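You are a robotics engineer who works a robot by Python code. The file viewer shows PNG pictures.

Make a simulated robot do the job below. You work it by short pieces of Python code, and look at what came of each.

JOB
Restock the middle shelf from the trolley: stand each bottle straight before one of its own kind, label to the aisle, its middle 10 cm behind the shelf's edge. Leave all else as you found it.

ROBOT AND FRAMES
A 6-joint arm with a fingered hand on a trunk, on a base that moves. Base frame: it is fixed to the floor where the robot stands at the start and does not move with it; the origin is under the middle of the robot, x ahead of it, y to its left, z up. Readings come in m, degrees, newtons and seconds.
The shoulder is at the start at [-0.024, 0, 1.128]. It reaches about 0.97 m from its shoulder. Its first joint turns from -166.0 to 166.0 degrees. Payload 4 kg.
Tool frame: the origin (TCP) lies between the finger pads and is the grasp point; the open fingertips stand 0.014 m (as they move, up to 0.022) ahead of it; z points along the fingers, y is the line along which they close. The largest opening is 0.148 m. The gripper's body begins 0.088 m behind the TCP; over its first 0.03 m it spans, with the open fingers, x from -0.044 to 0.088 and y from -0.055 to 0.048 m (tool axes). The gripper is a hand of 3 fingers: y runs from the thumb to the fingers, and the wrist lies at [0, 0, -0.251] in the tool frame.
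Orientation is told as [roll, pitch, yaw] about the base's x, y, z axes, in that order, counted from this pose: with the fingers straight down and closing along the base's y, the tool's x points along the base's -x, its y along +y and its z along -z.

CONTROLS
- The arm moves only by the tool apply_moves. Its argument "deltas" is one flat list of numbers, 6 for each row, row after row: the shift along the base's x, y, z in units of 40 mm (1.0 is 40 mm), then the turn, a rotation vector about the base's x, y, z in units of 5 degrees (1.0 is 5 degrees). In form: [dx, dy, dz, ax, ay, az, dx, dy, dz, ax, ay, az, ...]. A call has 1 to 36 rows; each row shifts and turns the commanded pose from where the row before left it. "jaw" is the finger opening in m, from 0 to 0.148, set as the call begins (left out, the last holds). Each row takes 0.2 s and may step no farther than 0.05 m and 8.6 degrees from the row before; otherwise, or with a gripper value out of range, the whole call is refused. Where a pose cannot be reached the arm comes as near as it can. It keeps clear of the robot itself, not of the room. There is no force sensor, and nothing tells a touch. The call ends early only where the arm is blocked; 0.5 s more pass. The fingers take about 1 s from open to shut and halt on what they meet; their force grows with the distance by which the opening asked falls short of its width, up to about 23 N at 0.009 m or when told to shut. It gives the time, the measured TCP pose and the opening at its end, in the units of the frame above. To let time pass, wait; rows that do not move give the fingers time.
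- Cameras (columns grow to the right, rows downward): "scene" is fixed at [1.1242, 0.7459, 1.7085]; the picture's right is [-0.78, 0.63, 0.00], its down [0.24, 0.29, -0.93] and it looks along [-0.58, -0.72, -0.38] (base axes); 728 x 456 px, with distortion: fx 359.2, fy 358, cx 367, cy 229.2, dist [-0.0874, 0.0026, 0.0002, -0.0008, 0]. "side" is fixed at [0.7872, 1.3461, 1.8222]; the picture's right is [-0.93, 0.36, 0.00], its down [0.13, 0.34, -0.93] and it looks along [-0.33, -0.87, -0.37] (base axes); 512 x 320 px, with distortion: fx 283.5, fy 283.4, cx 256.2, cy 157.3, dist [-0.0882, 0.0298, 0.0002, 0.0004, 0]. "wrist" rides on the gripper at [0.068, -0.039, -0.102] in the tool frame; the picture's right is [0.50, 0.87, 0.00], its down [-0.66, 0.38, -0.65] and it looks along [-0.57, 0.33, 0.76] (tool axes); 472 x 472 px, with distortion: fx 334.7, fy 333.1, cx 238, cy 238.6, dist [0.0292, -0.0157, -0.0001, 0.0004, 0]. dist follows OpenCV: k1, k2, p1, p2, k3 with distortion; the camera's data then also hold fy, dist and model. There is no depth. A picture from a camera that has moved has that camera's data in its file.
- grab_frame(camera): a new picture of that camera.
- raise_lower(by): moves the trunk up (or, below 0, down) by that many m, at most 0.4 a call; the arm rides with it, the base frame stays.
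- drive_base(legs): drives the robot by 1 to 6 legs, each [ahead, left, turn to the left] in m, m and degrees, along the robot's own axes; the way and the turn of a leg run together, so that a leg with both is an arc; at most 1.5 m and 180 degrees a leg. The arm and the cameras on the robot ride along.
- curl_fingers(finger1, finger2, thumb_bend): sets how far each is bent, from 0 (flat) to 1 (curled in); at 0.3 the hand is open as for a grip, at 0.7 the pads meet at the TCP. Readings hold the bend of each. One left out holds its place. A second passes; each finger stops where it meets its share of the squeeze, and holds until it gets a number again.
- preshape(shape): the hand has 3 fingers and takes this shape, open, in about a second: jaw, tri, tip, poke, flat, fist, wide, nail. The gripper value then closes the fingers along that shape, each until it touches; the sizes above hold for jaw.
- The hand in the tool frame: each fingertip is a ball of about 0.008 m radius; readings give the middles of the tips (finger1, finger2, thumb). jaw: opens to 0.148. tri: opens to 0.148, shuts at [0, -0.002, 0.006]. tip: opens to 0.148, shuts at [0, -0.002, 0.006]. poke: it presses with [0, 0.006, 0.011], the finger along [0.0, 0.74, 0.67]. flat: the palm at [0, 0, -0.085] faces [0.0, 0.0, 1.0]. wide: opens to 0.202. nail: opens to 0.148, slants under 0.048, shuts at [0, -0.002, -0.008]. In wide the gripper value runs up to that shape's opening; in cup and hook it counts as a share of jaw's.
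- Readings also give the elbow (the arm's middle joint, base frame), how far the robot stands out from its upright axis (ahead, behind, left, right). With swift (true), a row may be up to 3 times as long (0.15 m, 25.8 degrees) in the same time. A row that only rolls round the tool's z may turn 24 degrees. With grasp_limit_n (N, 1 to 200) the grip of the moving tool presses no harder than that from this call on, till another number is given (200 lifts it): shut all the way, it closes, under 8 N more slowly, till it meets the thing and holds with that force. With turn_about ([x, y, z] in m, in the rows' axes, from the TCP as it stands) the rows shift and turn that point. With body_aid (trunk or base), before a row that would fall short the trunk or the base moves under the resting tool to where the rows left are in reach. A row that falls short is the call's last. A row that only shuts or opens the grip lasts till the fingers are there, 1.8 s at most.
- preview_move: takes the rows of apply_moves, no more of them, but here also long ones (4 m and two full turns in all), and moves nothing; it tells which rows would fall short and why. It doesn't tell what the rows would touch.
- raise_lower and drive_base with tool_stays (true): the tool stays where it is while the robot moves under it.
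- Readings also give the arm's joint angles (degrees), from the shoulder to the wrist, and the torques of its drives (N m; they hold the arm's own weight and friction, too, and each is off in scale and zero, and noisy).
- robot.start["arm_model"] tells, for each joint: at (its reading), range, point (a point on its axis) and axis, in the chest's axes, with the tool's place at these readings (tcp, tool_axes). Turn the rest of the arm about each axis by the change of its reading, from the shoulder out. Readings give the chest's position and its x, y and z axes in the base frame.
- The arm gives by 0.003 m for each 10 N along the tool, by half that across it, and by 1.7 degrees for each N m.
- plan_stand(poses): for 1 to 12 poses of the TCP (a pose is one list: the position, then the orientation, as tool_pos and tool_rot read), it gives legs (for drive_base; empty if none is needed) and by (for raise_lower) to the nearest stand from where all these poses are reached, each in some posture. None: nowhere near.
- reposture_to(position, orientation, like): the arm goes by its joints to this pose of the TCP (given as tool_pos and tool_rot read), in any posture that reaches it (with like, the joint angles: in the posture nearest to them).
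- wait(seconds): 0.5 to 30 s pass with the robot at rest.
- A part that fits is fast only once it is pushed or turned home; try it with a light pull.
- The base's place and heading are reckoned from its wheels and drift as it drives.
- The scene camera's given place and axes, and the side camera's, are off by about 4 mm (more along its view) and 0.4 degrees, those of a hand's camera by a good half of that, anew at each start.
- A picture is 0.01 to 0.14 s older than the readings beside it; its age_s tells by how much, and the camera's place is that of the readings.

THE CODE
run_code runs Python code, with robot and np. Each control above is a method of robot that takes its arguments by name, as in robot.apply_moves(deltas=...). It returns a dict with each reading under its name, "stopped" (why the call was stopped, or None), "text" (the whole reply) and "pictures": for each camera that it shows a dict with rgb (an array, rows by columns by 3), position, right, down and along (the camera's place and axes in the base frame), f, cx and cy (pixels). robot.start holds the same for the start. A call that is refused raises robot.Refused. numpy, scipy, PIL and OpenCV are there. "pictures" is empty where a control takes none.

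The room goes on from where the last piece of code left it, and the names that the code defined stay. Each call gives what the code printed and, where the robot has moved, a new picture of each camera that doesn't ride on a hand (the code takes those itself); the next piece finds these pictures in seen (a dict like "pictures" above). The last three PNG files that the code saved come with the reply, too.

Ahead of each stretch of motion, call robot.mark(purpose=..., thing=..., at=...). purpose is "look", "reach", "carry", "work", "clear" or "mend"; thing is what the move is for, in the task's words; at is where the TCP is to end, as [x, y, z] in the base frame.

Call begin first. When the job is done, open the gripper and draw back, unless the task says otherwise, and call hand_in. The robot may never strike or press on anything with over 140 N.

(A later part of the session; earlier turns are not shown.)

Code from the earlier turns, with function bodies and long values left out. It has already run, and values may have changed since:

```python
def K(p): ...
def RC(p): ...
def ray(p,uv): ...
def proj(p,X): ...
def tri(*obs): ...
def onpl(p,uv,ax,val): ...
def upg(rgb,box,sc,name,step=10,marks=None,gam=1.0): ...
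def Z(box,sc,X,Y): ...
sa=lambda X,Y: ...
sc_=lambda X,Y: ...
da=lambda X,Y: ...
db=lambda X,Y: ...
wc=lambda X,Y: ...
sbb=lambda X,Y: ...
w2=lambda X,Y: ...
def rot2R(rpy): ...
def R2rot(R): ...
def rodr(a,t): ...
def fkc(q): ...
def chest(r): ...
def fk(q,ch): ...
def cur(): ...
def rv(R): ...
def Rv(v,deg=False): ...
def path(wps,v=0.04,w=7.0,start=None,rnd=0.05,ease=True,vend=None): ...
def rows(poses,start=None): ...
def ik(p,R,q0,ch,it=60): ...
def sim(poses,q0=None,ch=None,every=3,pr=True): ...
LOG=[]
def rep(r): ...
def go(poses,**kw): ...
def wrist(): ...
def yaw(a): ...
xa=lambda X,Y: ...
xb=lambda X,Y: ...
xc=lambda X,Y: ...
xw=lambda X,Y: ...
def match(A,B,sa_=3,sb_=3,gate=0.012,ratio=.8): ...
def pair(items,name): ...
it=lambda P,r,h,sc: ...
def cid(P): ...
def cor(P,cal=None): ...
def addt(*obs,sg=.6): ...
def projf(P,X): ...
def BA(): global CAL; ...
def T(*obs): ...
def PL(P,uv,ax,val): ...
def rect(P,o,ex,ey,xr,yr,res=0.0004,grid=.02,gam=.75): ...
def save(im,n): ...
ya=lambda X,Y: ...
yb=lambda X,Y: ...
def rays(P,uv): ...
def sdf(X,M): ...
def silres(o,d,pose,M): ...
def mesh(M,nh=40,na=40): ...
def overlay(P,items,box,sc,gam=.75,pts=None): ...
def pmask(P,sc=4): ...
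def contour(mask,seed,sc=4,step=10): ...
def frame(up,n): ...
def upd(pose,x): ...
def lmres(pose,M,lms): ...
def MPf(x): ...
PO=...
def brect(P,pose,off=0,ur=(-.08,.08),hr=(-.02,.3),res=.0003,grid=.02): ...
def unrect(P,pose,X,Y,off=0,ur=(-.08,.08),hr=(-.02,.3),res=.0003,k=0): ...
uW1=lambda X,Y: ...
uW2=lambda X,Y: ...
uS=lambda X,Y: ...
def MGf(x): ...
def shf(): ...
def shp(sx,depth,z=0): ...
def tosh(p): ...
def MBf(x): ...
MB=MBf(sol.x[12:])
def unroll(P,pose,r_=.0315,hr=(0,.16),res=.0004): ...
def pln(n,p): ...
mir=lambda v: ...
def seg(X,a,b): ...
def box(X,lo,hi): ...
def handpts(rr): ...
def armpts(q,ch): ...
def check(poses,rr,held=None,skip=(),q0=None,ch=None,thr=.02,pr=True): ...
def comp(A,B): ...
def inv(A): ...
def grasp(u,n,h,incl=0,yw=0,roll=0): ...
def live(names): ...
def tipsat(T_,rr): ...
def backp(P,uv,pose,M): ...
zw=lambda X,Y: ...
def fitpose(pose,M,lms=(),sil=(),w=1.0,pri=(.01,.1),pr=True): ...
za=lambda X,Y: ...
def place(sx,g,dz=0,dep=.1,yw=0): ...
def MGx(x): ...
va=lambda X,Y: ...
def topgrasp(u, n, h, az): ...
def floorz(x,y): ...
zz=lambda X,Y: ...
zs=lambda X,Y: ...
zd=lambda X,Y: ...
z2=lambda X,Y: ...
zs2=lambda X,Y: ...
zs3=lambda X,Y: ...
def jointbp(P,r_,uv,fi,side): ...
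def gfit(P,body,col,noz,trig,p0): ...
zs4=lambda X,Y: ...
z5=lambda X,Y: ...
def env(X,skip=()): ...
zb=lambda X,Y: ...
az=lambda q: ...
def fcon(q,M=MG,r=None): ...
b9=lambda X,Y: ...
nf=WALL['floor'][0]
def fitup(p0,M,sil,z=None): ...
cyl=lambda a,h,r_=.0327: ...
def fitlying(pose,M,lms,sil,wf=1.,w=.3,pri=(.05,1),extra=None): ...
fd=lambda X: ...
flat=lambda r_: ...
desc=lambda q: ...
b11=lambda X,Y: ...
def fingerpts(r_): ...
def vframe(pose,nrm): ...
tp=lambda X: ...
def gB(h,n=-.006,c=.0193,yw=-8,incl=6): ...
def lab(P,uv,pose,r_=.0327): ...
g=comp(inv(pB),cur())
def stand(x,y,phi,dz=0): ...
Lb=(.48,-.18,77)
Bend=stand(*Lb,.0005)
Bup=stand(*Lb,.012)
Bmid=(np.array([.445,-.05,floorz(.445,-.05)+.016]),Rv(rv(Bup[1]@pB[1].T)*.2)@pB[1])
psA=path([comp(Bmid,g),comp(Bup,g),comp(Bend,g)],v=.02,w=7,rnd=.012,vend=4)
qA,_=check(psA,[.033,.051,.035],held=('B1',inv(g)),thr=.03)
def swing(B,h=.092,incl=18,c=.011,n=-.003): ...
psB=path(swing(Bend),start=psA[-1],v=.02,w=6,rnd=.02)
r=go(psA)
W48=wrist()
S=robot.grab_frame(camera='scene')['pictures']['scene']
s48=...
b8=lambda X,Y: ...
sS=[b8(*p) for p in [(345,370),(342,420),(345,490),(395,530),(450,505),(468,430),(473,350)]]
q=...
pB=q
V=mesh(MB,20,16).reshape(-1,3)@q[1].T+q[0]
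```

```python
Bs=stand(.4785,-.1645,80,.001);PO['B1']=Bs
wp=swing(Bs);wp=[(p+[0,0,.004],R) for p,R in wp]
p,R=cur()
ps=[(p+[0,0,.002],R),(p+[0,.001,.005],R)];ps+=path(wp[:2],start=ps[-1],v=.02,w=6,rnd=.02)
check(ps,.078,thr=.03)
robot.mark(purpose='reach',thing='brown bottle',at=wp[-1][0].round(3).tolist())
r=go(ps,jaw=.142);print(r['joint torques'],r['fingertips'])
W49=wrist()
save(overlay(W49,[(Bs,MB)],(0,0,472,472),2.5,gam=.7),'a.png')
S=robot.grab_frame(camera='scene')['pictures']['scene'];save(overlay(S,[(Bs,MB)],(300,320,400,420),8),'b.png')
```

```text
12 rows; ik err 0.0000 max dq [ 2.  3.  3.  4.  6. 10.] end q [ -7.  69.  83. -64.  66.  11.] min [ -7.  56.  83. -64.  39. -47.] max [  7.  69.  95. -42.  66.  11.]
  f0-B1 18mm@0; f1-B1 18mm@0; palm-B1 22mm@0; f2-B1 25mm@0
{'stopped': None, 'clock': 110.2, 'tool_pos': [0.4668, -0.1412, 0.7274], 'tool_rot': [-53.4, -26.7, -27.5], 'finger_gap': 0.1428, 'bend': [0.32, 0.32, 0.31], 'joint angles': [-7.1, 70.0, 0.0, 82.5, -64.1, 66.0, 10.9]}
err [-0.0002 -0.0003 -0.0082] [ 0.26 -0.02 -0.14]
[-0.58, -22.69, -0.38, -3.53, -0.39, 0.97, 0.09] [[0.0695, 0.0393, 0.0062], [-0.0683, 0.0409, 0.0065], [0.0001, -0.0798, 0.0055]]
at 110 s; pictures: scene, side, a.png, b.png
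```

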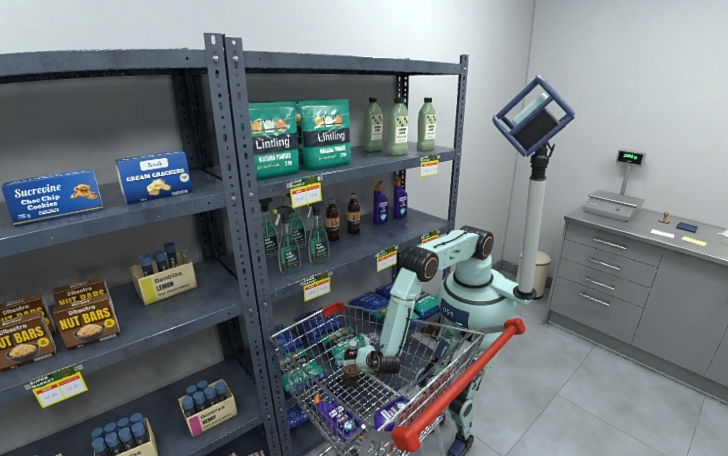

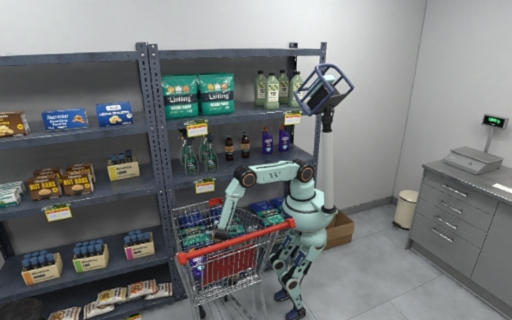

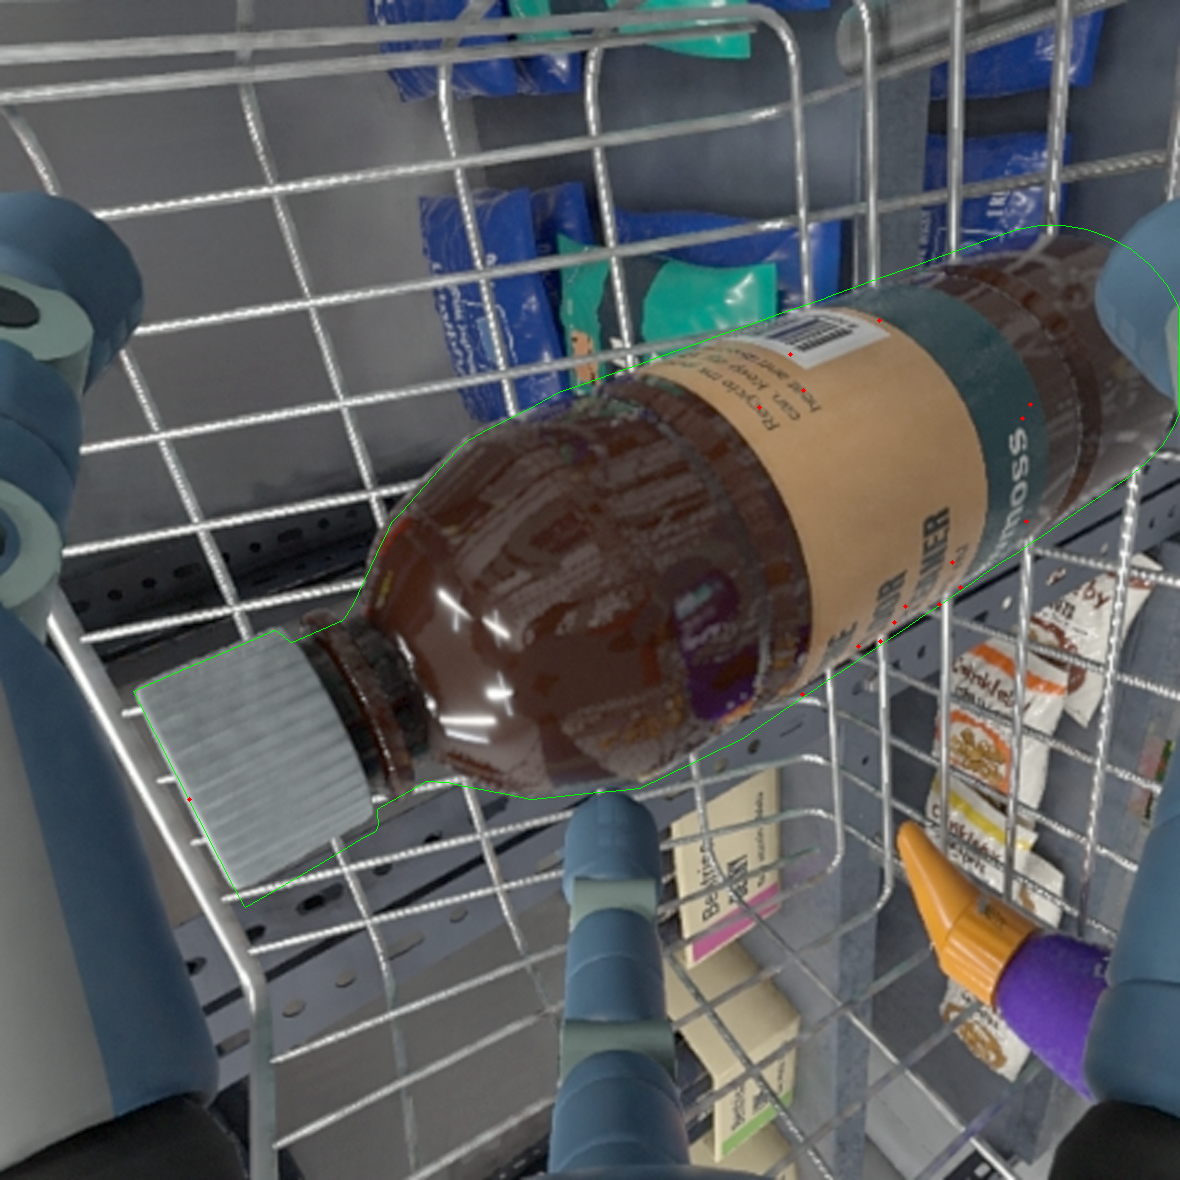

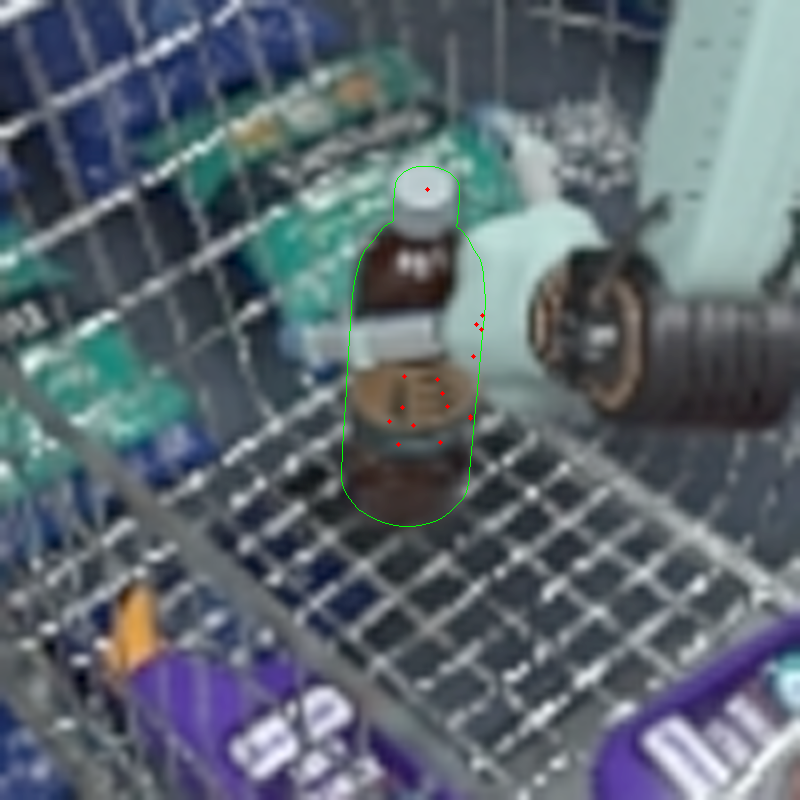

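```python
q=fitlying(Bs,MB,[('bcT',W49,zw(803,368)),('bcB',W49,zw(891,335)),('R',W49,zw(770,426)),('heat',W49,zw(815,407)),('s2',W49,zw(1018,436))],[(W49,[zw(*p) for p in [(135,692),(240,890),(275,630),(370,815),(385,535),(470,440),(560,393),(700,343),(850,293),(1000,245),(530,793),(640,780),(750,727),(900,627),(1050,527),(1150,455)]],1.)],w=1,wf=.2,extra=lambda q,V:[fd(V).min()]);desc(q);print(az(q));PO['B1']=q
best=None
for yw in(0,-4,-8):
  for incl in(16,20):
    Q=Rv([0,0,yw],True);p_,R_=grasp(.010,-.003,.088,incl,0,-60);Tg=comp(PO['B1'],(Q@p_,Q@R_))
    print(yw,incl);check(path([Tg],v=.02,w=6),.08,thr=.03)
```

```text
rms 0.37
base [ 0.4809 -0.1663  0.5881] up [-0.025  0.11   0.994] u [-0.961  0.272 -0.054] n [ 0.276  0.956 -0.099]
73.9
0 16
6 rows; ik err 0.0000 max dq [0. 6. 9. 1. 6. 2.] end q [ -8.  97.  45. -66.  93.   5.] min [ -8.  72.  45. -66.  68.   5.] max [ -7.  97.  80. -64.  93.  11.]
  f0-floor 8mm@5; f0-B1 9mm@5; elbow-near 13mm@5; f2-B1 13mm@5; upper-near 18mm@5; wrist-B2 20mm@5; f1-B1 26mm@0
0 20
5 rows; ik err 0.0000 max dq [0. 6. 9. 0. 6. 2.] end q [ -7.  93.  51. -64.  88.   7.] min [ -8.  73.  51. -64.  69.   7.] max [ -7.  93.  80. -64.  88.  11.]
  f0-floor 9mm@4; f0-B1 10mm@4; f2-B1 13mm@4; f1-B1 26mm@0; wrist-B2 29mm@4
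-4 16
6 rows; ik err 0.0000 max dq [ 0.  7. 10.  1.  7.  3.] end q [ -7. 100.  37. -63.  97.   2.] min [ -8.  72.  37. -64.  69.   2.] max [ -7. 100.  80. -62.  97.  11.]
  elbow-near -6mm@5; upper-near -1mm@5; f0-floor 8mm@5; f0-B1 9mm@5; f2-B1 13mm@5; f1-B1 26mm@0
-4 20
5 rows; ik err 0.0000 max dq [ 0.  7. 10.  1.  7.  2.] end q [ -7.  95.  45. -61.  91.   5.] min [ -7.  73.  45. -64.  69.   5.] max [ -7.  95.  79. -61.  91.  11.]
  f0-floor 9mm@4; f0-B1 10mm@4; f2-B1 13mm@4; elbow-near 25mm@4; f1-B1 26mm@0
-8 16
6 rows; ik err 0.0000 max dq [ 0.  8. 13.  2.  8.  4.] end q [ -6. 104.  27. -61. 101.  -2.] min [ -7.  72.  27. -63.  69.  -2.] max [ -6. 104.  79. -60. 101.  11.]
  elbow-near -34mm@5; upper-near -29mm@5; f0-floor 8mm@5; f0-B1 9mm@5; f2-B1 13mm@5; f1-B1 26mm@0
-8 20
6 rows; ik err 0.0000 max dq [ 0.  6. 10.  2.  6.  2.] end q [ -6.  98.  38. -59.  95.   2.] min [ -7.  72.  38. -63.  68.   2.] max [ -6.  98.  79. -59.  95.  11.]
  elbow-near 8mm@5; f0-floor 9mm@5; f0-B1 10mm@5; upper-near 13mm@5; f2-B1 13mm@5; f1-B1 26mm@0
at 110 s; pictures: none, as the robot has not moved
```

```python
Q=Rv([0,0,2],True);p_,R_=grasp(.011,-.002,.087,19,0,-60);Tg=comp(PO['B1'],(Q@p_,Q@R_))
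ps=path([Tg],v=.018,w=5);qs,bb=check(ps,.08,thr=.03)
assert min(v[0] for v in bb.values())>.005
r=go(ps)
W50=wrist();save(overlay(W50,live(['B1']),(0,0,472,472),2,gam=.7),'b.png')
r=rep(robot.curl_fingers(finger1=.66,finger2=.66,thumb_bend=.66));print(r['fingertips'],r['joint torques'])
W51=wrist()
save(overlay(W51,live(['B1']),(0,0,472,472),2.5,gam=.7),'a.png')
```

```text
6 rows; ik err 0.0000 max dq [0. 5. 7. 1. 5. 1.] end q [ -8.  93.  52. -66.  88.   8.] min [ -8.  72.  52. -66.  68.   8.] max [ -7.  93.  80. -64.  88.  11.]
  f0-floor 8mm@5; f0-B1 11mm@5; f2-B1 14mm@5; wrist-B2 19mm@5; f1-B1 26mm@0
{'stopped': None, 'clock': 111.7, 'tool_pos': [0.4677, -0.1561, 0.6742], 'tool_rot': [-74.7, -31.7, -21.6], 'finger_gap': 0.1428, 'bend': [0.32, 0.32, 0.31], 'joint angles': [-7.8, 93.6, 0.0, 51.5, -65.9, 88.7, 7.5]}
err [ 0.0001 -0.      0.    ] [-0.13  0.37 -0.21]
{'stopped': None, 'clock': 113.0, 'tool_pos': [0.4683, -0.1557, 0.6748], 'tool_rot': [-74.5, -31.8, -21.5], 'finger_gap': 0.0343, 'bend': [0.54, 0.45, 0.66], 'joint angles': [-7.9, 93.3, 0.0, 52.0, -66.0, 88.5, 7.7]}
[[0.032, 0.0163, 0.0096], [-0.0444, 0.0277, 0.0106], [0.0005, -0.0219, 0.0085]] [-0.16, -22.37, -0.65, -3.79, -0.63, 0.04, 0.05]
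at 113 s; pictures: scene, side, b.png, a.png
```

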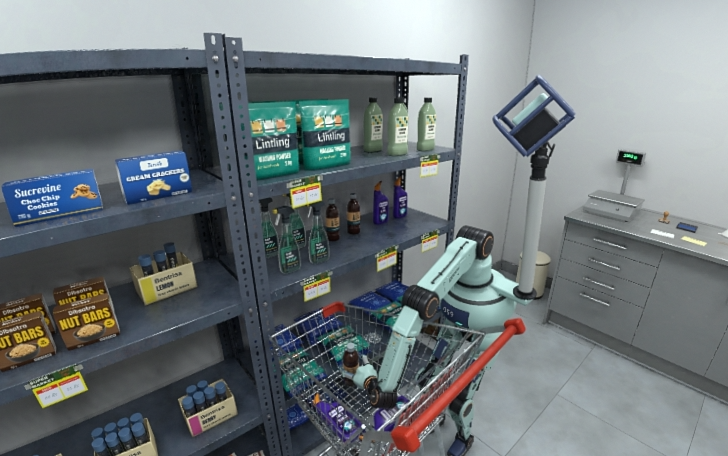

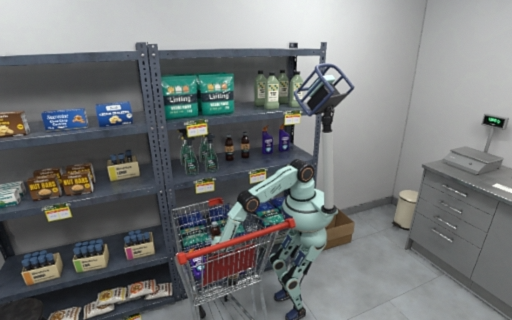

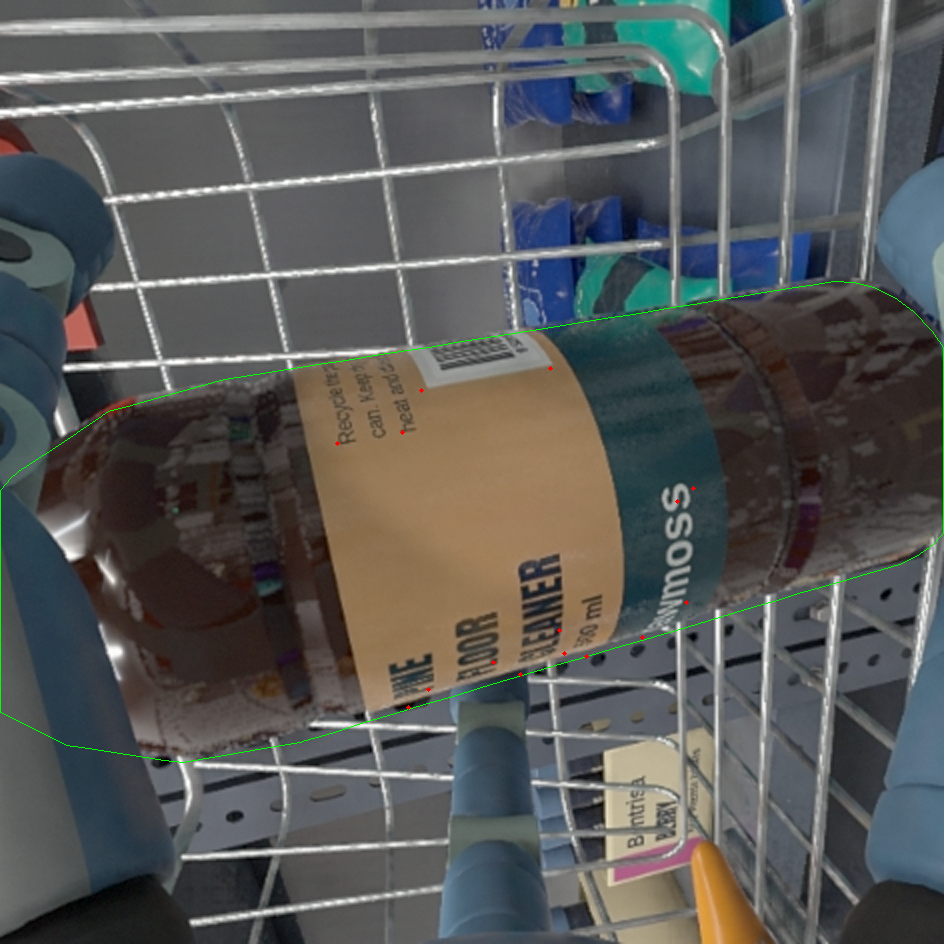

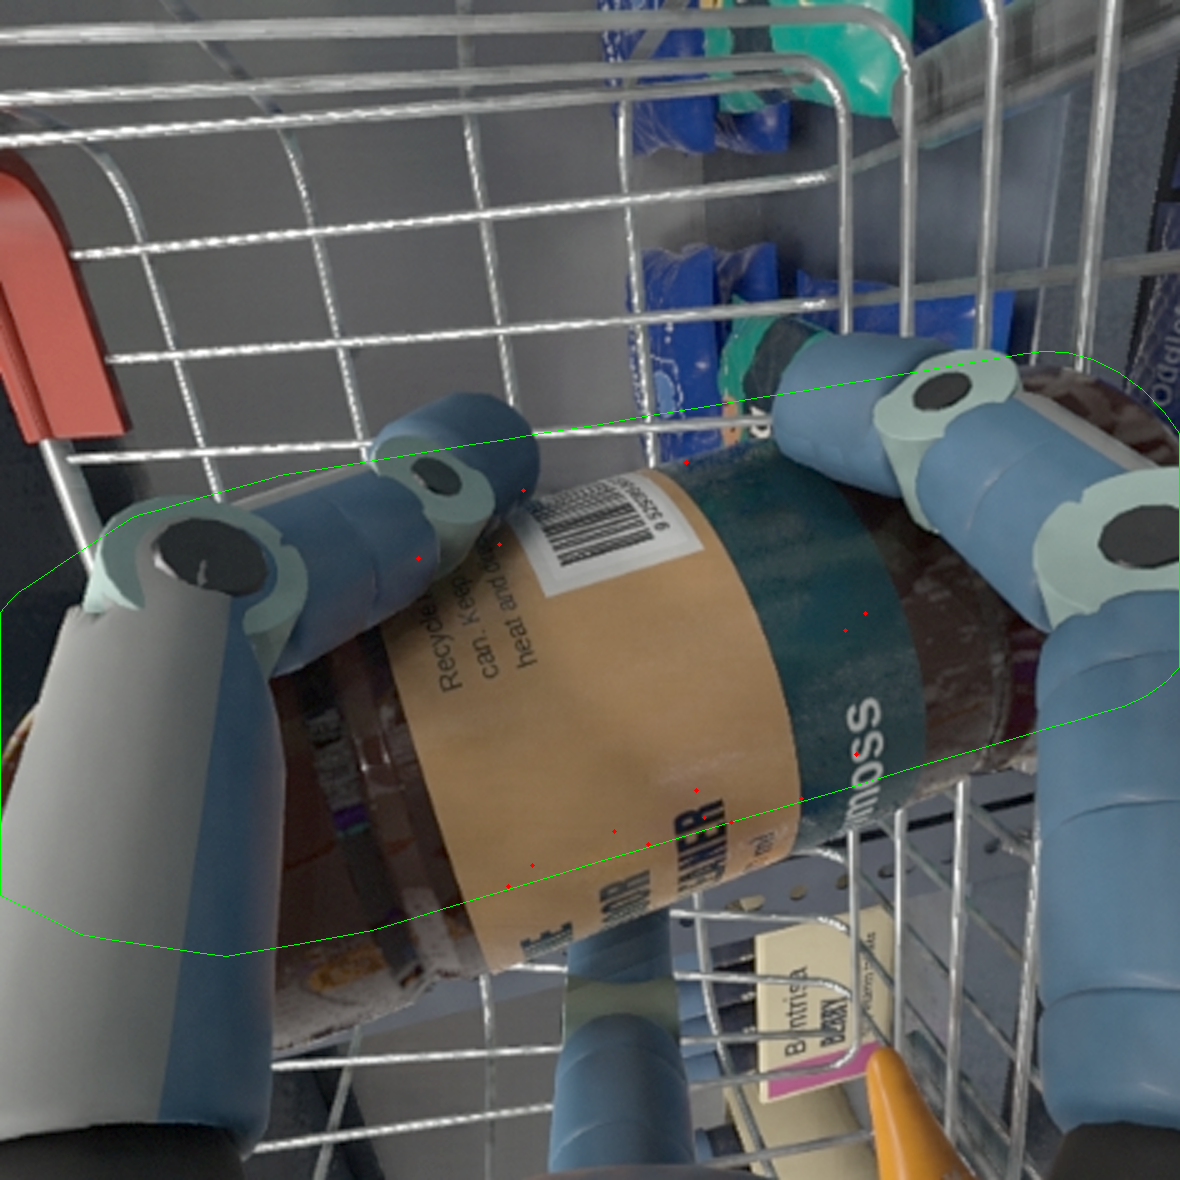

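```python
def fitB(W,q,lm,sil,extra=()):
    for k in range(2):q=fitpose(q,MB,lms=[(k_,W,zw(*p)) for k_,p in lm.items()]+list(extra),sil=[(W,[zw(*p) for p in sil],1.)],pri=(.03,.5),pr=k==1)
    desc(q);return q
q=fitB(W51,PO['B1'],dict(bcT=(548,596),bcB=(705,546),R=(451,688),heat=(527,664),s2=(863,710)),[(560,492),(640,470),(720,452),(1030,366),(290,1045),(380,1018),(490,973),(700,893),(850,830),(1000,768),(12,740)])
pB=q;g=comp(inv(q),cur());print(g);fcon(q,MB);PO['B1']=q
V=mesh(MB,20,16).reshape(-1,3)@q[1].T+q[0];print('floor',fd(V).min())
save(overlay(W51,[(q,MB)],(0,100,472,472),2.2,gam=.7),'a.png')
```

```text
shift [ 0. -0.  0.] turn [-0. -0. -0.] rms 0.29
base [ 0.483  -0.1669  0.5878] up [0.042 0.152 0.987] u [-0.91   0.413 -0.024] n [ 0.412  0.898 -0.156]
(array([0.0159, 0.0096, 0.087 ]), array([[ 0.8614, -0.4733, -0.184 ],
       [-0.0362, -0.4186,  0.9074],
       [-0.5066, -0.7751, -0.3777]]))
f0 [ 0.051  0.03  -0.046] [ 0.054 -0.046  0.056] 0.0298
f0 [ 0.047  0.027 -0.035] [ 0.05  -0.036  0.055] 0.0199
f0 [ 0.044  0.025 -0.025] [ 0.046 -0.025  0.055] 0.0107
f0 [ 0.04   0.023 -0.014] [ 0.042 -0.014  0.054] 0.0025
f0 [ 0.035  0.02  -0.003] [ 0.037 -0.003  0.055] -0.0042
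f0 [0.031 0.018 0.007] [0.033 0.007 0.055] -0.008
f1 [-0.033  0.019 -0.077] [-0.008 -0.067  0.118] 0.0261
f1 [-0.039  0.023 -0.069] [-0.016 -0.061  0.116] 0.0217
f1 [-0.045  0.026 -0.062] [-0.024 -0.056  0.113] 0.0186
f1 [-0.05   0.029 -0.054] [-0.031 -0.05   0.11 ] 0.017
f1 [-0.056  0.032 -0.046] [-0.039 -0.044  0.108] 0.0171
f1 [-0.054  0.031 -0.035] [-0.039 -0.034  0.104] 0.01
f1 [-0.053  0.03  -0.025] [-0.039 -0.024  0.099] 0.004
f1 [-0.051  0.029 -0.014] [-0.039 -0.014  0.095] -0.0003
f1 [-0.048  0.028 -0.003] [-0.038 -0.003  0.091] -0.0036
f1 [-0.045  0.026  0.007] [-0.037  0.007  0.087] -0.0043
f2 [ 0.    -0.036 -0.077] [ 0.047 -0.045  0.144] 0.0253
f2 [ 0.    -0.04  -0.069] [ 0.048 -0.037  0.144] 0.0199
f2 [ 0.    -0.045 -0.062] [ 0.048 -0.028  0.145] 0.0155
f2 [ 0.    -0.049 -0.054] [ 0.049 -0.019  0.145] 0.0122
f2 [ 0.    -0.053 -0.046] [ 0.049 -0.01   0.145] 0.0103
f2 [ 0.    -0.047 -0.035] [ 0.044 -0.003  0.137] 0.0035
f2 [ 0.    -0.041 -0.025] [0.04  0.004 0.128] -0.0019
f2 [ 0.    -0.034 -0.014] [0.035 0.011 0.119] -0.0052
f2 [ 0.    -0.028 -0.003] [0.03  0.018 0.11 ] -0.0067
f2 [ 0.    -0.022  0.007] [0.025 0.025 0.101] -0.0063
floor -0.0019496574414314734
at 113 s; pictures: a.png
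```

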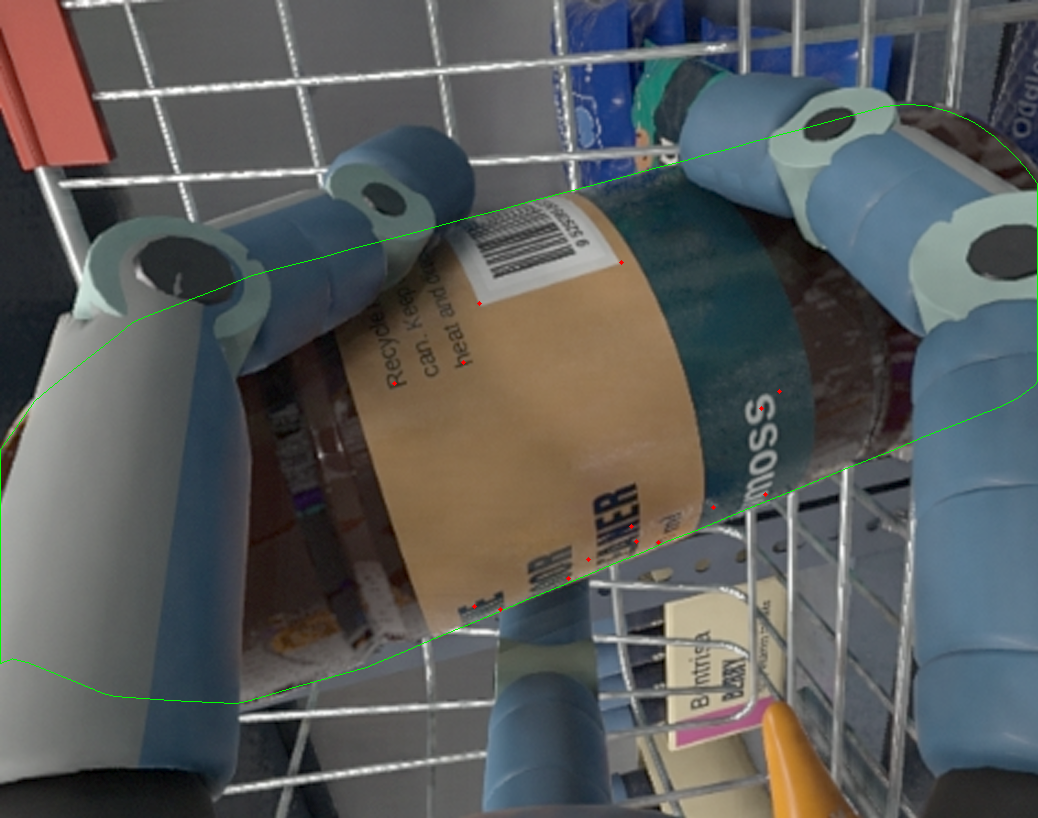

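```python
robot.mark(purpose='carry',thing='brown bottle',at=place(.235,g)[0].round(3).tolist())
p,R=cur()
ps=path([(p+[-.003,-.003,.06],R)],v=.02,vend=1.5)
check(ps,[.036,.052,.022],held=('B1',inv(g)),thr=.02)
r=go(ps);print(r['joint torques'],r['fingertips'])
W52=wrist();q=comp(cur(),inv(g))
save(overlay(W52,[(q,MB)],(0,0,472,472),2.5,gam=.7),'a.png')
```

```text
4 rows; ik err 0.0000 max dq [0. 4. 5. 0. 1. 1.] end q [ -8.  82.  66. -66.  87.  11.] min [ -8.  82.  54. -66.  87.   8.] max [ -8.  92.  66. -66.  88.  11.]
  held-floor 5mm@0
{'stopped': None, 'clock': 114.3, 'tool_pos': [0.4644, -0.1584, 0.7363], 'tool_rot': [-74.7, -31.8, -21.4], 'finger_gap': 0.0197, 'bend': [0.65, 0.56, 0.65], 'joint angles': [-7.7, 82.2, 0.0, 66.5, -66.3, 87.1, 10.6]}
err [-0.0009  0.0003  0.0015] [-0.16  0.06 -0.01]
[-0.19, -23.04, -0.4, -3.99, -0.46, 1.24, 0.05] [[0.0119, 0.0125, 0.0058], [-0.0286, 0.0161, 0.0094], [0.0001, -0.0202, 0.0088]]
at 114 s; pictures: scene, side, a.png
```

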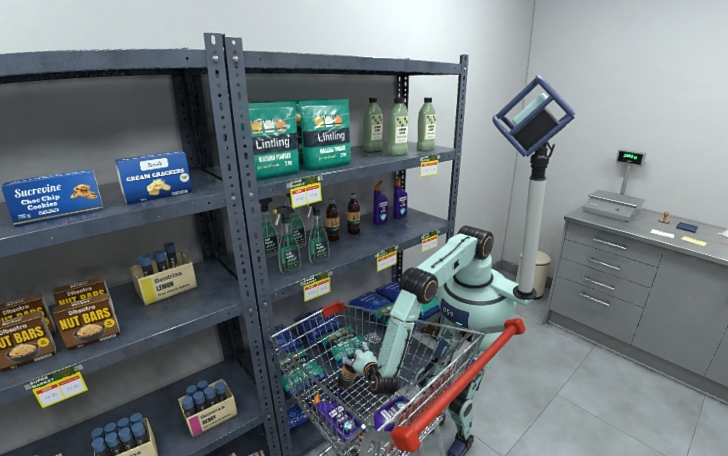

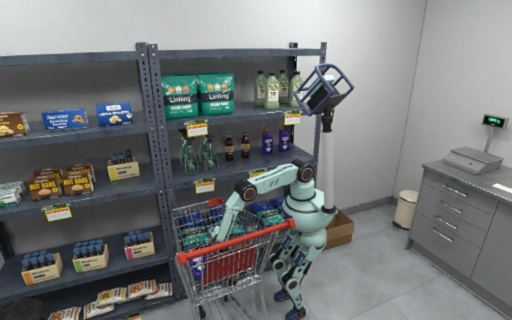

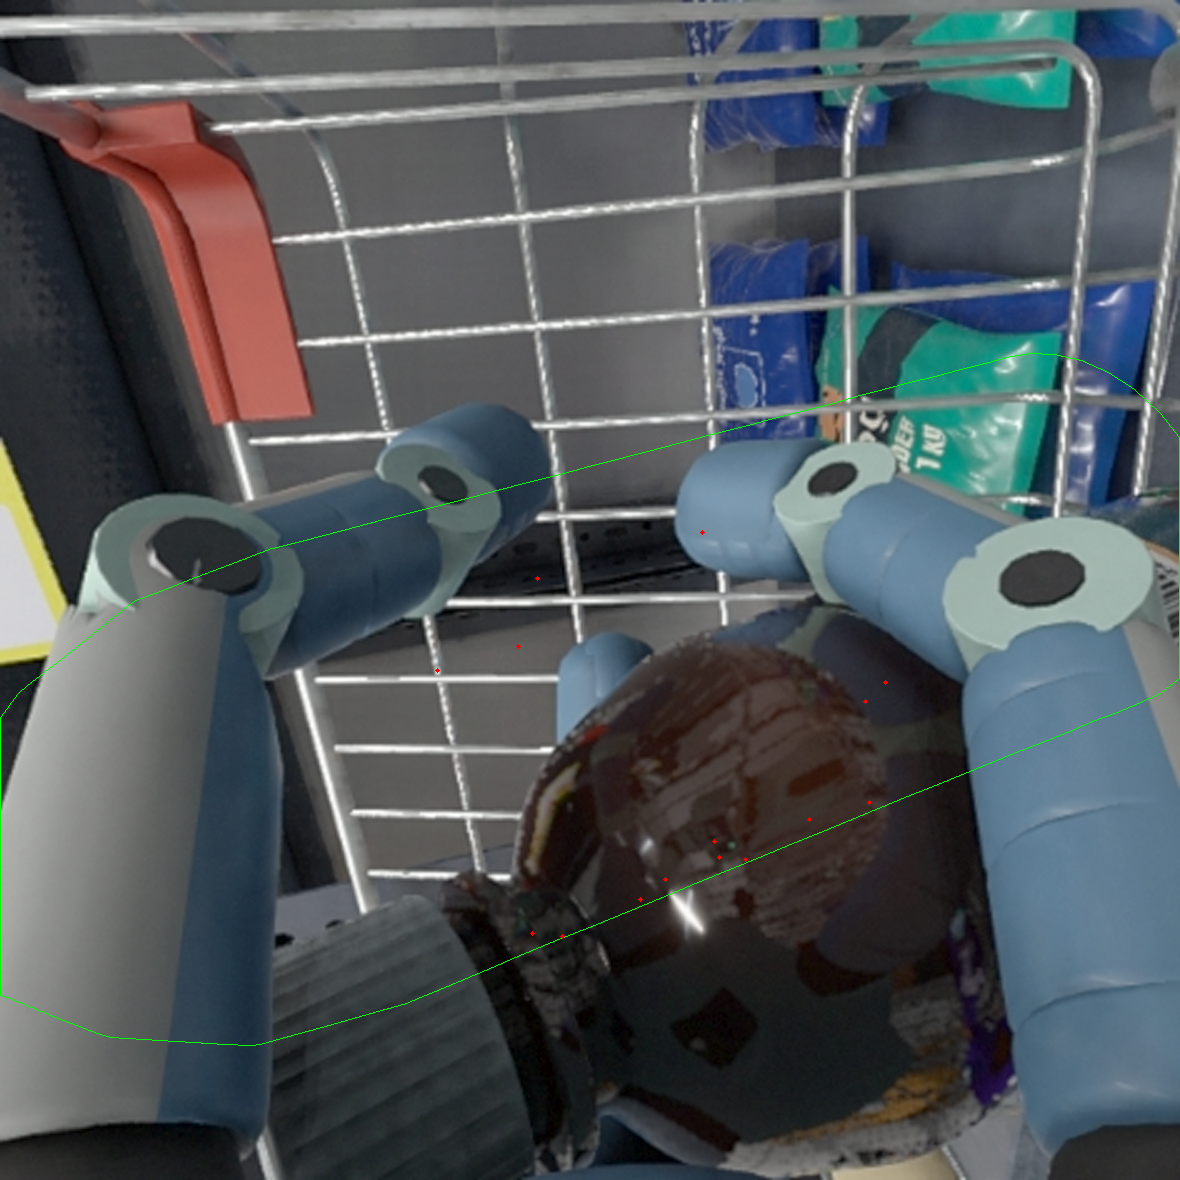

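```python
for i,x in enumerate(LOG):
    print(i,x['clock'],np.round(x['tool_pos'],3).tolist(),x['tool_rot'],'gap',x['finger_gap'],x['bend'],np.round(np.array(x['fingertips'])*1000).astype(int).tolist(),'J2',x['joint torques'][1],'J4',x['joint torques'][3])
print(robot.start['text'][:3000])
```

```text
0.51, -0.142, 0.621] [-9.3, 3.1, 11.6] gap 0.1479 [0.3, 0.3, 0.3] [[72, 40, 6], [-72, 41, 6], [0, -82, 7]] J2 -23.64 J4 -3.59
4 11.4 [0.51, -0.142, 0.621] [-9.3, 3.1, 11.6] gap 0.1111 [0.39, 0.43, 0.38] [[56, 33, 6], [-49, 29, 6], [0, -69, 6]] J2 -22.93 J4 -3.97
5 14.2 [0.51, -0.142, 0.623] [-9.5, 3.0, 11.6] gap 0.0909 [0.43, 0.56, 0.5] [[49, 30, 9], [-26, 21, 9], [0, -63, 9]] J2 -20.74 J4 -2.97
6 16.4 [0.487, -0.136, 0.776] [-9.4, 3.1, 0.7] gap 0.0748 [0.46, 0.59, 0.54] [[45, 24, 10], [-24, 13, 8], [0, -53, 12]] J2 -20.94 J4 -4.68
7 19.4 [0.483, -0.181, 0.615] [-5.7, 8.9, 63.1] gap 0.1479 [0.3, 0.3, 0.3] [[71, 41, 6], [-71, 41, 7], [0, -82, 7]] J2 -22.73 J4 -3.01
8 20.6 [0.483, -0.181, 0.614] [-5.7, 8.9, 63.1] gap 0.0553 [0.48, 0.37, 0.65] [[41, 24, 12], [-58, 37, 9], [0, -33, 14]] J2 -22.54 J4 -3.1
9 22.4 [0.486, -0.172, 0.665] [-6.1, 9.0, 63.0] gap 0.0439 [0.51, 0.34, 0.67] [[32, 24, 11], [-63, 41, 6], [1, -24, 12]] J2 -25.29 J4 -4.2
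10 27.6 [0.525, -0.295, 1.128] [-88.9, -22.7, -2.5] gap 0.0386 [0.52, 0.33, 0.68] [[31, 23, 11], [-62, 43, 8], [0, -21, 11]] J2 -24.38 J4 -7.98
11 30.1 [0.529, -0.463, 1.113] [-87.0, -23.0, -3.8] gap 0.0383 [0.52, 0.33, 0.68] [[31, 23, 11], [-62, 43, 8], [0, -20, 12]] J2 -24.07 J4 -7.38
12 30.5 [0.53, -0.464, 1.111] [-87.0, -23.2, -3.7] gap 0.0378 [0.53, 0.33, 0.68] [[30, 22, 11], [-64, 42, 7], [0, -21, 11]] J2 -21.24 J4 -5.23
13 31.8 [0.53, -0.464, 1.109] [-86.9, -23.3, -3.8] gap 0.1144 [0.33, 0.22, 0.34] [[66, 39, 6], [-79, 46, 2], [0, -72, 6]] J2 -22.76 J4 -6.49
14 36.1 [0.582, 0.122, 0.921] [3.1, 0.1, 2.9] gap 0.1146 [0.33, 0.22, 0.33] [[66, 39, 6], [-79, 45, 1], [0, -72, 6]] J2 -22.34 J4 -6.72
15 37.7 [0.581, 0.128, 0.817] [3.1, 0.1, 2.9] gap 0.0906 [0.46, 0.46, 0.45] [[45, 26, 7], [-45, 27, 6], [0, -55, 6]] J2 -24.01 J4 -5.74
16 40.0 [0.581, 0.127, 0.817] [3.1, 0.0, 2.9] gap 0.034 [0.61, 0.62, 0.6] [[21, 12, 6], [-19, 12, 7], [0, -28, 6]] J2 -23.16 J4 -5.98
17 43.8 [0.514, -0.129, 0.861] [-6.3, -0.1, 4.6] gap 0.0002 [0.71, 0.71, 0.7] [[5, 3, 6], [-5, 3, 6], [0, -6, 5]] J2 -20.33 J4 -5.58
18 45.8 [0.577, 0.116, 0.882] [2.7, 0.3, 2.8] gap 0.1091 [0.41, 0.4, 0.41] [[55, 31, 6], [-54, 31, 6], [0, -62, 6]] J2 -22.94 J4 -6.26
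19 47.3 [0.577, 0.122, 0.782] [3.4, 0.2, 2.8] gap 0.1091 [0.41, 0.4, 0.41] [[55, 31, 6], [-54, 31, 6], [0, -62, 6]] J2 -23.86 J4 -5.68
20 48.5 [0.577, 0.122, 0.782] [3.3, 0.2, 2.8] gap 0.0203 [0.61, 0.6, 0.67] [[20, 12, 6], [-22, 14, 7], [1, -16, 7]] J2 -23.04 J4 -5.71
21 49.6 [0.579, 0.123, 0.807] [3.6, 0.2, 2.8] gap 0.0164 [0.62, 0.59, 0.69] [[20, 13, 8], [-22, 14, 9], [0, -13, 8]] J2 -26.23 J4 -7.67
22 53.7 [0.511, -0.153, 0.83] [-8.1, -2.1, 4.0] gap 0.0154 [0.62, 0.59, 0.7] [[20, 13, 8], [-22, 15, 10], [0, -12, 7]] J2 -24.33 J4 -6.1
23 55.1 [0.511, -0.139, 0.81] [-11.7, -1.9, 4.3] gap 0.0146 [0.62, 0.59, 0.7] [[20, 12, 8], [-24, 15, 9], [0, -11, 7]] J2 -18.82 J4 -4.47
24 56.3 [0.509, -0.14, 0.807] [-11.7, -1.9, 4.3] gap 0.0459 [0.54, 0.53, 0.56] [[32, 19, 6], [-34, 20, 6], [0, -33, 6]] J2 -21.31 J4 -4.75
25 57.1 [0.509, -0.14, 0.807] [-11.7, -1.9, 4.3] gap 0.0608 [0.49, 0.48, 0.52] [[40, 23, 6], [-42, 24, 6], [0, -41, 6]] J2 -21.08 J4 -4.69
26 58.0 [0.498, -0.126, 0.807] [-11.7, -1.9, 4.3] gap 0.0583 [0.53, 0.54, 0.55] [[33, 20, 6], [-32, 19, 6], [0, -36, 6]] J2 -20.18 J4 -4.64
27 58.7 [0.5, -0.12, 0.805] [-11.7, -1.9, 4.3] gap 0.0418 [0.6, 0.57, 0.59] [[23, 13, 6], [-28, 16, 6], [0, -27, 6]] J2 -20.61 J4 -4.3
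28 59.9 [0.5, -0.121, 0.807] [-11.7, -2.0, 4.2] gap 0.0224 [0.64, 0.59, 0.61] [[16, 6, 8], [-25, 11, 8], [0, -26, 6]] J2 -17.62 J4 -2.55
29 61.4 [0.503, -0.092, 0.808] [-6.9, -2.0, 11.9] gap 0.0239 [0.63, 0.59, 0.61] [[18, 8, 9], [-23, 11, 9], [0, -26, 6]] J2 -23.01 J4 -6.0
30 62.2 [0.501, -0.086, 0.807] [-6.8, -1.9, 12.1] gap 0.0236 [0.63, 0.59, 0.61] [[18, 8, 9], [-24, 10, 9], [0, -26, 6]] J2 -21.93 J4 -4.82
31 63.5 [0.502, -0.088, 0.806] [-6.6, -2.1, 12.0] gap 0.0339 [0.58, 0.55, 0.61] [[26, 14, 7], [-32, 18, 8], [0, -26, 6]] J2 -20.75 J4 -4.44
32 64.4 [0.502, -0.088, 0.806] [-6.6, -2.1, 12.0] gap 0.0635 [0.49, 0.49, 0.51] [[41, 23, 5], [-40, 23, 6], [0, -44, 6]] J2 -20.59 J4 -4.58
33 68.1 [0.488, -0.037, 0.775] [-61.9, -28.9, -29.2] gap 0.1072 [0.41, 0.41, 0.42] [[54, 32, 5], [-54, 31, 6], [-1, -64, 5]] J2 -24.17 J4 -4.72
34 69.5 [0.485, -0.082, 0.767] [-73.1, -30.4, -23.9] gap 0.0856 [0.47, 0.47, 0.47] [[43, 25, 6], [-44, 25, 6], [0, -52, 6]] J2 -23.83 J4 -3.89
35 70.7 [0.485, -0.082, 0.767] [-73.2, -30.5, -23.6] gap 0.013 [0.62, 0.58, 0.69] [[19, 8, 9], [-25, 14, 8], [0, -9, 5]] J2 -23.57 J4 -4.31
36 72.0 [0.485, -0.082, 0.766] [-73.3, -30.7, -23.5] gap 0.0037 [0.67, 0.63, 0.67] [[11, 7, 5], [-17, 9, 7], [0, -7, 0]] J2 -24.47 J4 -4.61
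37 73.6 [0.485, -0.089, 0.802] [-73.6, -30.4, -23.5] gap 0.0001 [0.67, 0.64, 0.79] [[12, 8, 6], [-15, 11, 6], [-1, 5, -2]] J2 -26.44 J4 -4.75
38 77.7 [0.39, -0.331, 1.232] [-64.8, -33.0, -17.0] gap 0.0001 [0.67, 0.65, 0.79] [[12, 8, 6], [-14, 10, 8], [-1, 5, -2]] J2 -16.49 J4 -8.66
39 80.3 [0.397, -0.503, 1.216] [-67.0, -33.6, -16.2] gap 0.0001 [0.67, 0.65, 0.79] [[12, 8, 6], [-14, 10, 8], [-1, 5, -2]] J2 -20.37 J4 -9.09
40 81.6 [0.397, -0.503, 1.21] [-66.3, -34.0, -16.5] gap 0.0001 [0.67, 0.65, 0.78] [[12, 8, 6], [-16, 7, 8], [-1, 5, -2]] J2 -15.3 J4 -5.53
41 82.9 [0.384, -0.495, 1.207] [-67.2, -33.3, -16.1] gap 0.1011 [0.44, 0.31, 0.44] [[49, 28, 6], [-68, 42, -1], [0, -54, 6]] J2 -19.15 J4 -9.51
42 84.9 [0.353, -0.47, 1.21] [-67.2, -32.6, -43.2] gap 0.1008 [0.43, 0.42, 0.43] [[50, 30, 6], [-52, 31, 6], [0, -57, 7]] J2 -18.8 J4 -7.08
43 86.8 [0.327, -0.472, 1.221] [-67.7, -32.1, -42.7] gap 0.101 [0.43, 0.41, 0.43] [[50, 30, 6], [-53, 29, 6], [0, -57, 7]] J2 -21.07 J4 -9.5
44 89.8 [0.359, -0.472, 1.184] [-67.1, -32.7, -43.2] gap 0.1024 [0.43, 0.41, 0.43] [[50, 30, 6], [-53, 31, 7], [0, -57, 7]] J2 -19.21 J4 -6.51
45 92.6 [0.42, -0.32, 1.184] [-67.2, -32.6, -43.0] gap 0.0998 [0.43, 0.43, 0.43] [[50, 30, 6], [-50, 29, 7], [0, -57, 7]] J2 -19.02 J4 -6.75
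46 96.7 [0.525, -0.036, 0.72] [1.1, 8.3, 56.2] gap 0.116 [0.38, 0.38, 0.39] [[58, 34, 6], [-59, 32, 6], [0, -67, 5]] J2 -23.3 J4 -4.52
47 98.7 [0.562, -0.037, 0.609] [-3.7, 14.0, 54.9] gap 0.107 [0.41, 0.41, 0.41] [[53, 32, 6], [-54, 30, 6], [0, -62, 6]] J2 -23.44 J4 -3.79
48 100.4 [0.53, -0.037, 0.608] [-3.8, 14.3, 55.1] gap 0.1072 [0.41, 0.41, 0.41] [[53, 32, 6], [-53, 31, 6], [0, -62, 6]] J2 -22.75 J4 -3.6
49 101.7 [0.528, -0.037, 0.606] [-3.9, 14.6, 55.5] gap 0.0197 [0.62, 0.43, 0.63] [[19, 10, 6], [-49, 32, 8], [0, -18, 4]] J2 -25.13 J4 -4.65
50 104.2 [0.48, -0.051, 0.72] [-3.9, 14.4, 55.4] gap 0.047 [0.56, 0.47, 0.56] [[26, 22, 7], [-45, 24, 8], [0, -35, 5]] J2 -22.51 J4 -3.84
51 107.3 [0.468, -0.168, 0.736] [-26.4, 2.7, -14.2] gap 0.0338 [0.57, 0.45, 0.62] [[24, 22, 7], [-49, 24, 7], [0, -21, 4]] J2 -16.56 J4 -3.22
52 110.2 [0.467, -0.141, 0.727] [-53.4, -26.7, -27.5] gap 0.1428 [0.32, 0.32, 0.31] [[70, 39, 6], [-68, 41, 6], [0, -80, 6]] J2 -22.69 J4 -3.53
53 111.7 [0.468, -0.156, 0.674] [-74.7, -31.7, -21.6] gap 0.1428 [0.32, 0.32, 0.31] [[70, 39, 6], [-68, 41, 6], [0, -80, 6]] J2 -23.11 J4 -3.72
54 113.0 [0.468, -0.156, 0.675] [-74.5, -31.8, -21.5] gap 0.0343 [0.54, 0.45, 0.66] [[32, 16, 10], [-44, 28, 11], [0, -22, 8]] J2 -22.37 J4 -3.79
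55 114.3 [0.464, -0.158, 0.736] [-74.7, -31.8, -21.4] gap 0.0197 [0.65, 0.56, 0.65] [[12, 12, 6], [-29, 16, 9], [0, -20, 9]] J2 -23.04 J4 -3.99
clock: 0.0
tool_pos: [0.2402, 0.1755, 1.2472]
tool_rot: [0.0, -0.1, 0.0]
finger_gap: 0.1479
shape: jaw
bend: [0.3, 0.3, 0.3]
fingertips: [[0.0716, 0.0405, 0.0064], [-0.0716, 0.0407, 0.0058], [0.0003, -0.0818, 0.0067]]
joint angles: [-39.1, -16.6, 0.0, 107.6, -4.8, 83.1, -50.5]
joint torques: [-0.22, -5.49, -0.36, -7.36, -0.03, 0.07, 0.06]
elbow: [-0.0275, -0.042, 1.5006]
trunk travel left (down, up): [-0.277, 0.04]
robot x, y, heading: [-0.0008, -0.0033, 0.0]
stands out: [0.323, 0.276, 0.335, 0.26]
chest position: [-0.0529, 0.0002, 1.1328]
chest axes: [[0.9915, 0.0, -0.1299], [0.0, 1.0, 0.0], [0.1299, 0.0, 0.9915]]
at 114 s; pictures: none, as the robot has not moved
```

```python
S=robot.grab_frame(camera='scene')['pictures']['scene']
upg(S['rgb'],(320,335,390,405),12,'b.png',step=10,gam=.7)
s52=[zw(*p) for p in [(275,968),(340,925),(410,895),(515,870),(528,800),(575,725),(650,655),(740,620),(830,598),(1110,505),(1170,490),(750,1166),(850,1165),(950,1140),(1010,1105)]]
q=(pB[0],Rv([-12,5,0],True)@pB[1])
for k in range(2):q=fitlying(q,MB,[],[(W52,s52,1.)],wf=.5,pri=(.02,.5),extra=lambda q,V:[fd(V).min()])
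desc(q);print('tilt',np.degrees(np.arccos(q[1][2,2])));p52=q;fcon(q,MB)
save(overlay(W52,[(q,MB)],(0,100,472,472),2.2,gam=.7),'a.png');save(overlay(S,[(q,MB)],(320,335,390,405),12),'c.png')
```

```text
rms 0.75
rms 0.74
base [ 0.5188 -0.1832  0.6001] up [-0.185  0.444  0.877] u [-0.841  0.39  -0.375] n [ 0.509  0.806 -0.302]
tilt 28.75368361210972
f0 [ 0.028  0.016 -0.085] [ 0.038 -0.03   0.172] 0.0213
f0 [ 0.031  0.018 -0.077] [ 0.04  -0.024  0.165] 0.0144
f0 [ 0.034  0.02  -0.069] [ 0.042 -0.019  0.159] 0.0106
f0 [ 0.037  0.021 -0.062] [ 0.044 -0.014  0.152] 0.0075
f0 [ 0.04   0.023 -0.054] [ 0.046 -0.009  0.146] 0.0066
f0 [ 0.043  0.025 -0.046] [ 0.048 -0.003  0.139] 0.0071
f0 [ 0.038  0.022 -0.035] [0.042 0.007 0.137] 0.0011
f0 [ 0.032  0.018 -0.025] [0.035 0.018 0.134] -0.0018
f0 [ 0.026  0.015 -0.014] [0.029 0.028 0.132] -0.001
f0 [ 0.021  0.012 -0.003] [0.023 0.039 0.129] 0.0035
f0 [0.015 0.009 0.007] [0.017 0.049 0.127] 0.0104
f1 [-0.028  0.016 -0.085] [-0.017 -0.029  0.182] 0.0119
f1 [-0.032  0.019 -0.077] [-0.022 -0.025  0.176] 0.0099
f1 [-0.037  0.021 -0.069] [-0.028 -0.02   0.17 ] 0.0061
f1 [-0.041  0.024 -0.062] [-0.034 -0.015  0.164] 0.004
f1 [-0.046  0.026 -0.054] [-0.039 -0.01   0.159] 0.005
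f1 [-0.05   0.029 -0.046] [-0.045 -0.005  0.153] 0.0069
f1 [-0.046  0.027 -0.035] [-0.041  0.005  0.148] 0.0019
f1 [-0.042  0.024 -0.025] [-0.038  0.015  0.143] 0.0004
f1 [-0.038  0.022 -0.014] [-0.035  0.025  0.138] 0.0016
f1 [-0.033  0.019 -0.003] [-0.031  0.035  0.133] 0.0049
f1 [-0.028  0.016  0.007] [-0.027  0.045  0.128] 0.0106
f2 [ 0.    -0.032 -0.085] [ 0.018 -0.001  0.215] 0.0007
f2 [ 0.    -0.036 -0.077] [0.017 0.007 0.214] -0.0007
f2 [ 0.    -0.04  -0.069] [0.017 0.016 0.212] -0.0012
f2 [ 0.    -0.044 -0.062] [0.017 0.024 0.211] 0.0053
f2 [ 0.    -0.048 -0.054] [0.017 0.033 0.21 ] 0.0126
f2 [ 0.    -0.052 -0.046] [0.017 0.042 0.208] 0.0204
f2 [ 0.    -0.045 -0.035] [0.015 0.047 0.197] 0.0244
f2 [ 0.    -0.027 -0.003] [0.009 0.061 0.164] 0.0289
f2 [ 0.    -0.02   0.007] [0.007 0.066 0.153] 0.0282
palm [ 0.036  0.    -0.1  ] [ 0.05  -0.033  0.192] 0.0299
palm [ 0.018  0.031 -0.1  ] [ 0.027 -0.051  0.17 ] 0.0245
palm [ 0.     0.036 -0.1  ] [ 0.009 -0.053  0.169] 0.0205
palm [-0.018  0.031 -0.1  ] [-0.008 -0.05   0.177] 0.0231
palm [-0.031  0.018 -0.1  ] [-0.019 -0.043  0.189] 0.0173
palm [-0.036  0.    -0.1  ] [-0.021 -0.032  0.205] 0.009
palm [-0.028  0.    -0.128] [-0.011 -0.055  0.219] 0.0254
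palm [-0.031 -0.018 -0.1  ] [-0.014 -0.022  0.218] -0.0013
palm [-0.024 -0.014 -0.128] [-0.005 -0.047  0.23 ] 0.0164
palm [-0.018 -0.031 -0.1  ] [ 0.001 -0.014  0.226] 0.0069
palm [-0.014 -0.024 -0.128] [ 0.007 -0.041  0.236] 0.0158
palm [-0.    -0.036 -0.1  ] [ 0.02  -0.011  0.227] 0.0075
palm [-0.    -0.028 -0.128] [ 0.021 -0.039  0.237] 0.0163
palm [ 0.018 -0.031 -0.1  ] [ 0.037 -0.014  0.22 ] 0.0098
palm [ 0.014 -0.024 -0.128] [ 0.034 -0.041  0.231] 0.023
palm [ 0.031 -0.018 -0.1  ] [ 0.048 -0.022  0.207] 0.023
palm [ 0.   0.  -0.1] [ 0.014 -0.032  0.198] 0.0049
flange [ 0.    0.   -0.16] [ 0.02  -0.081  0.233] 0.028
at 114 s; pictures: b.png, a.png, c.png
```

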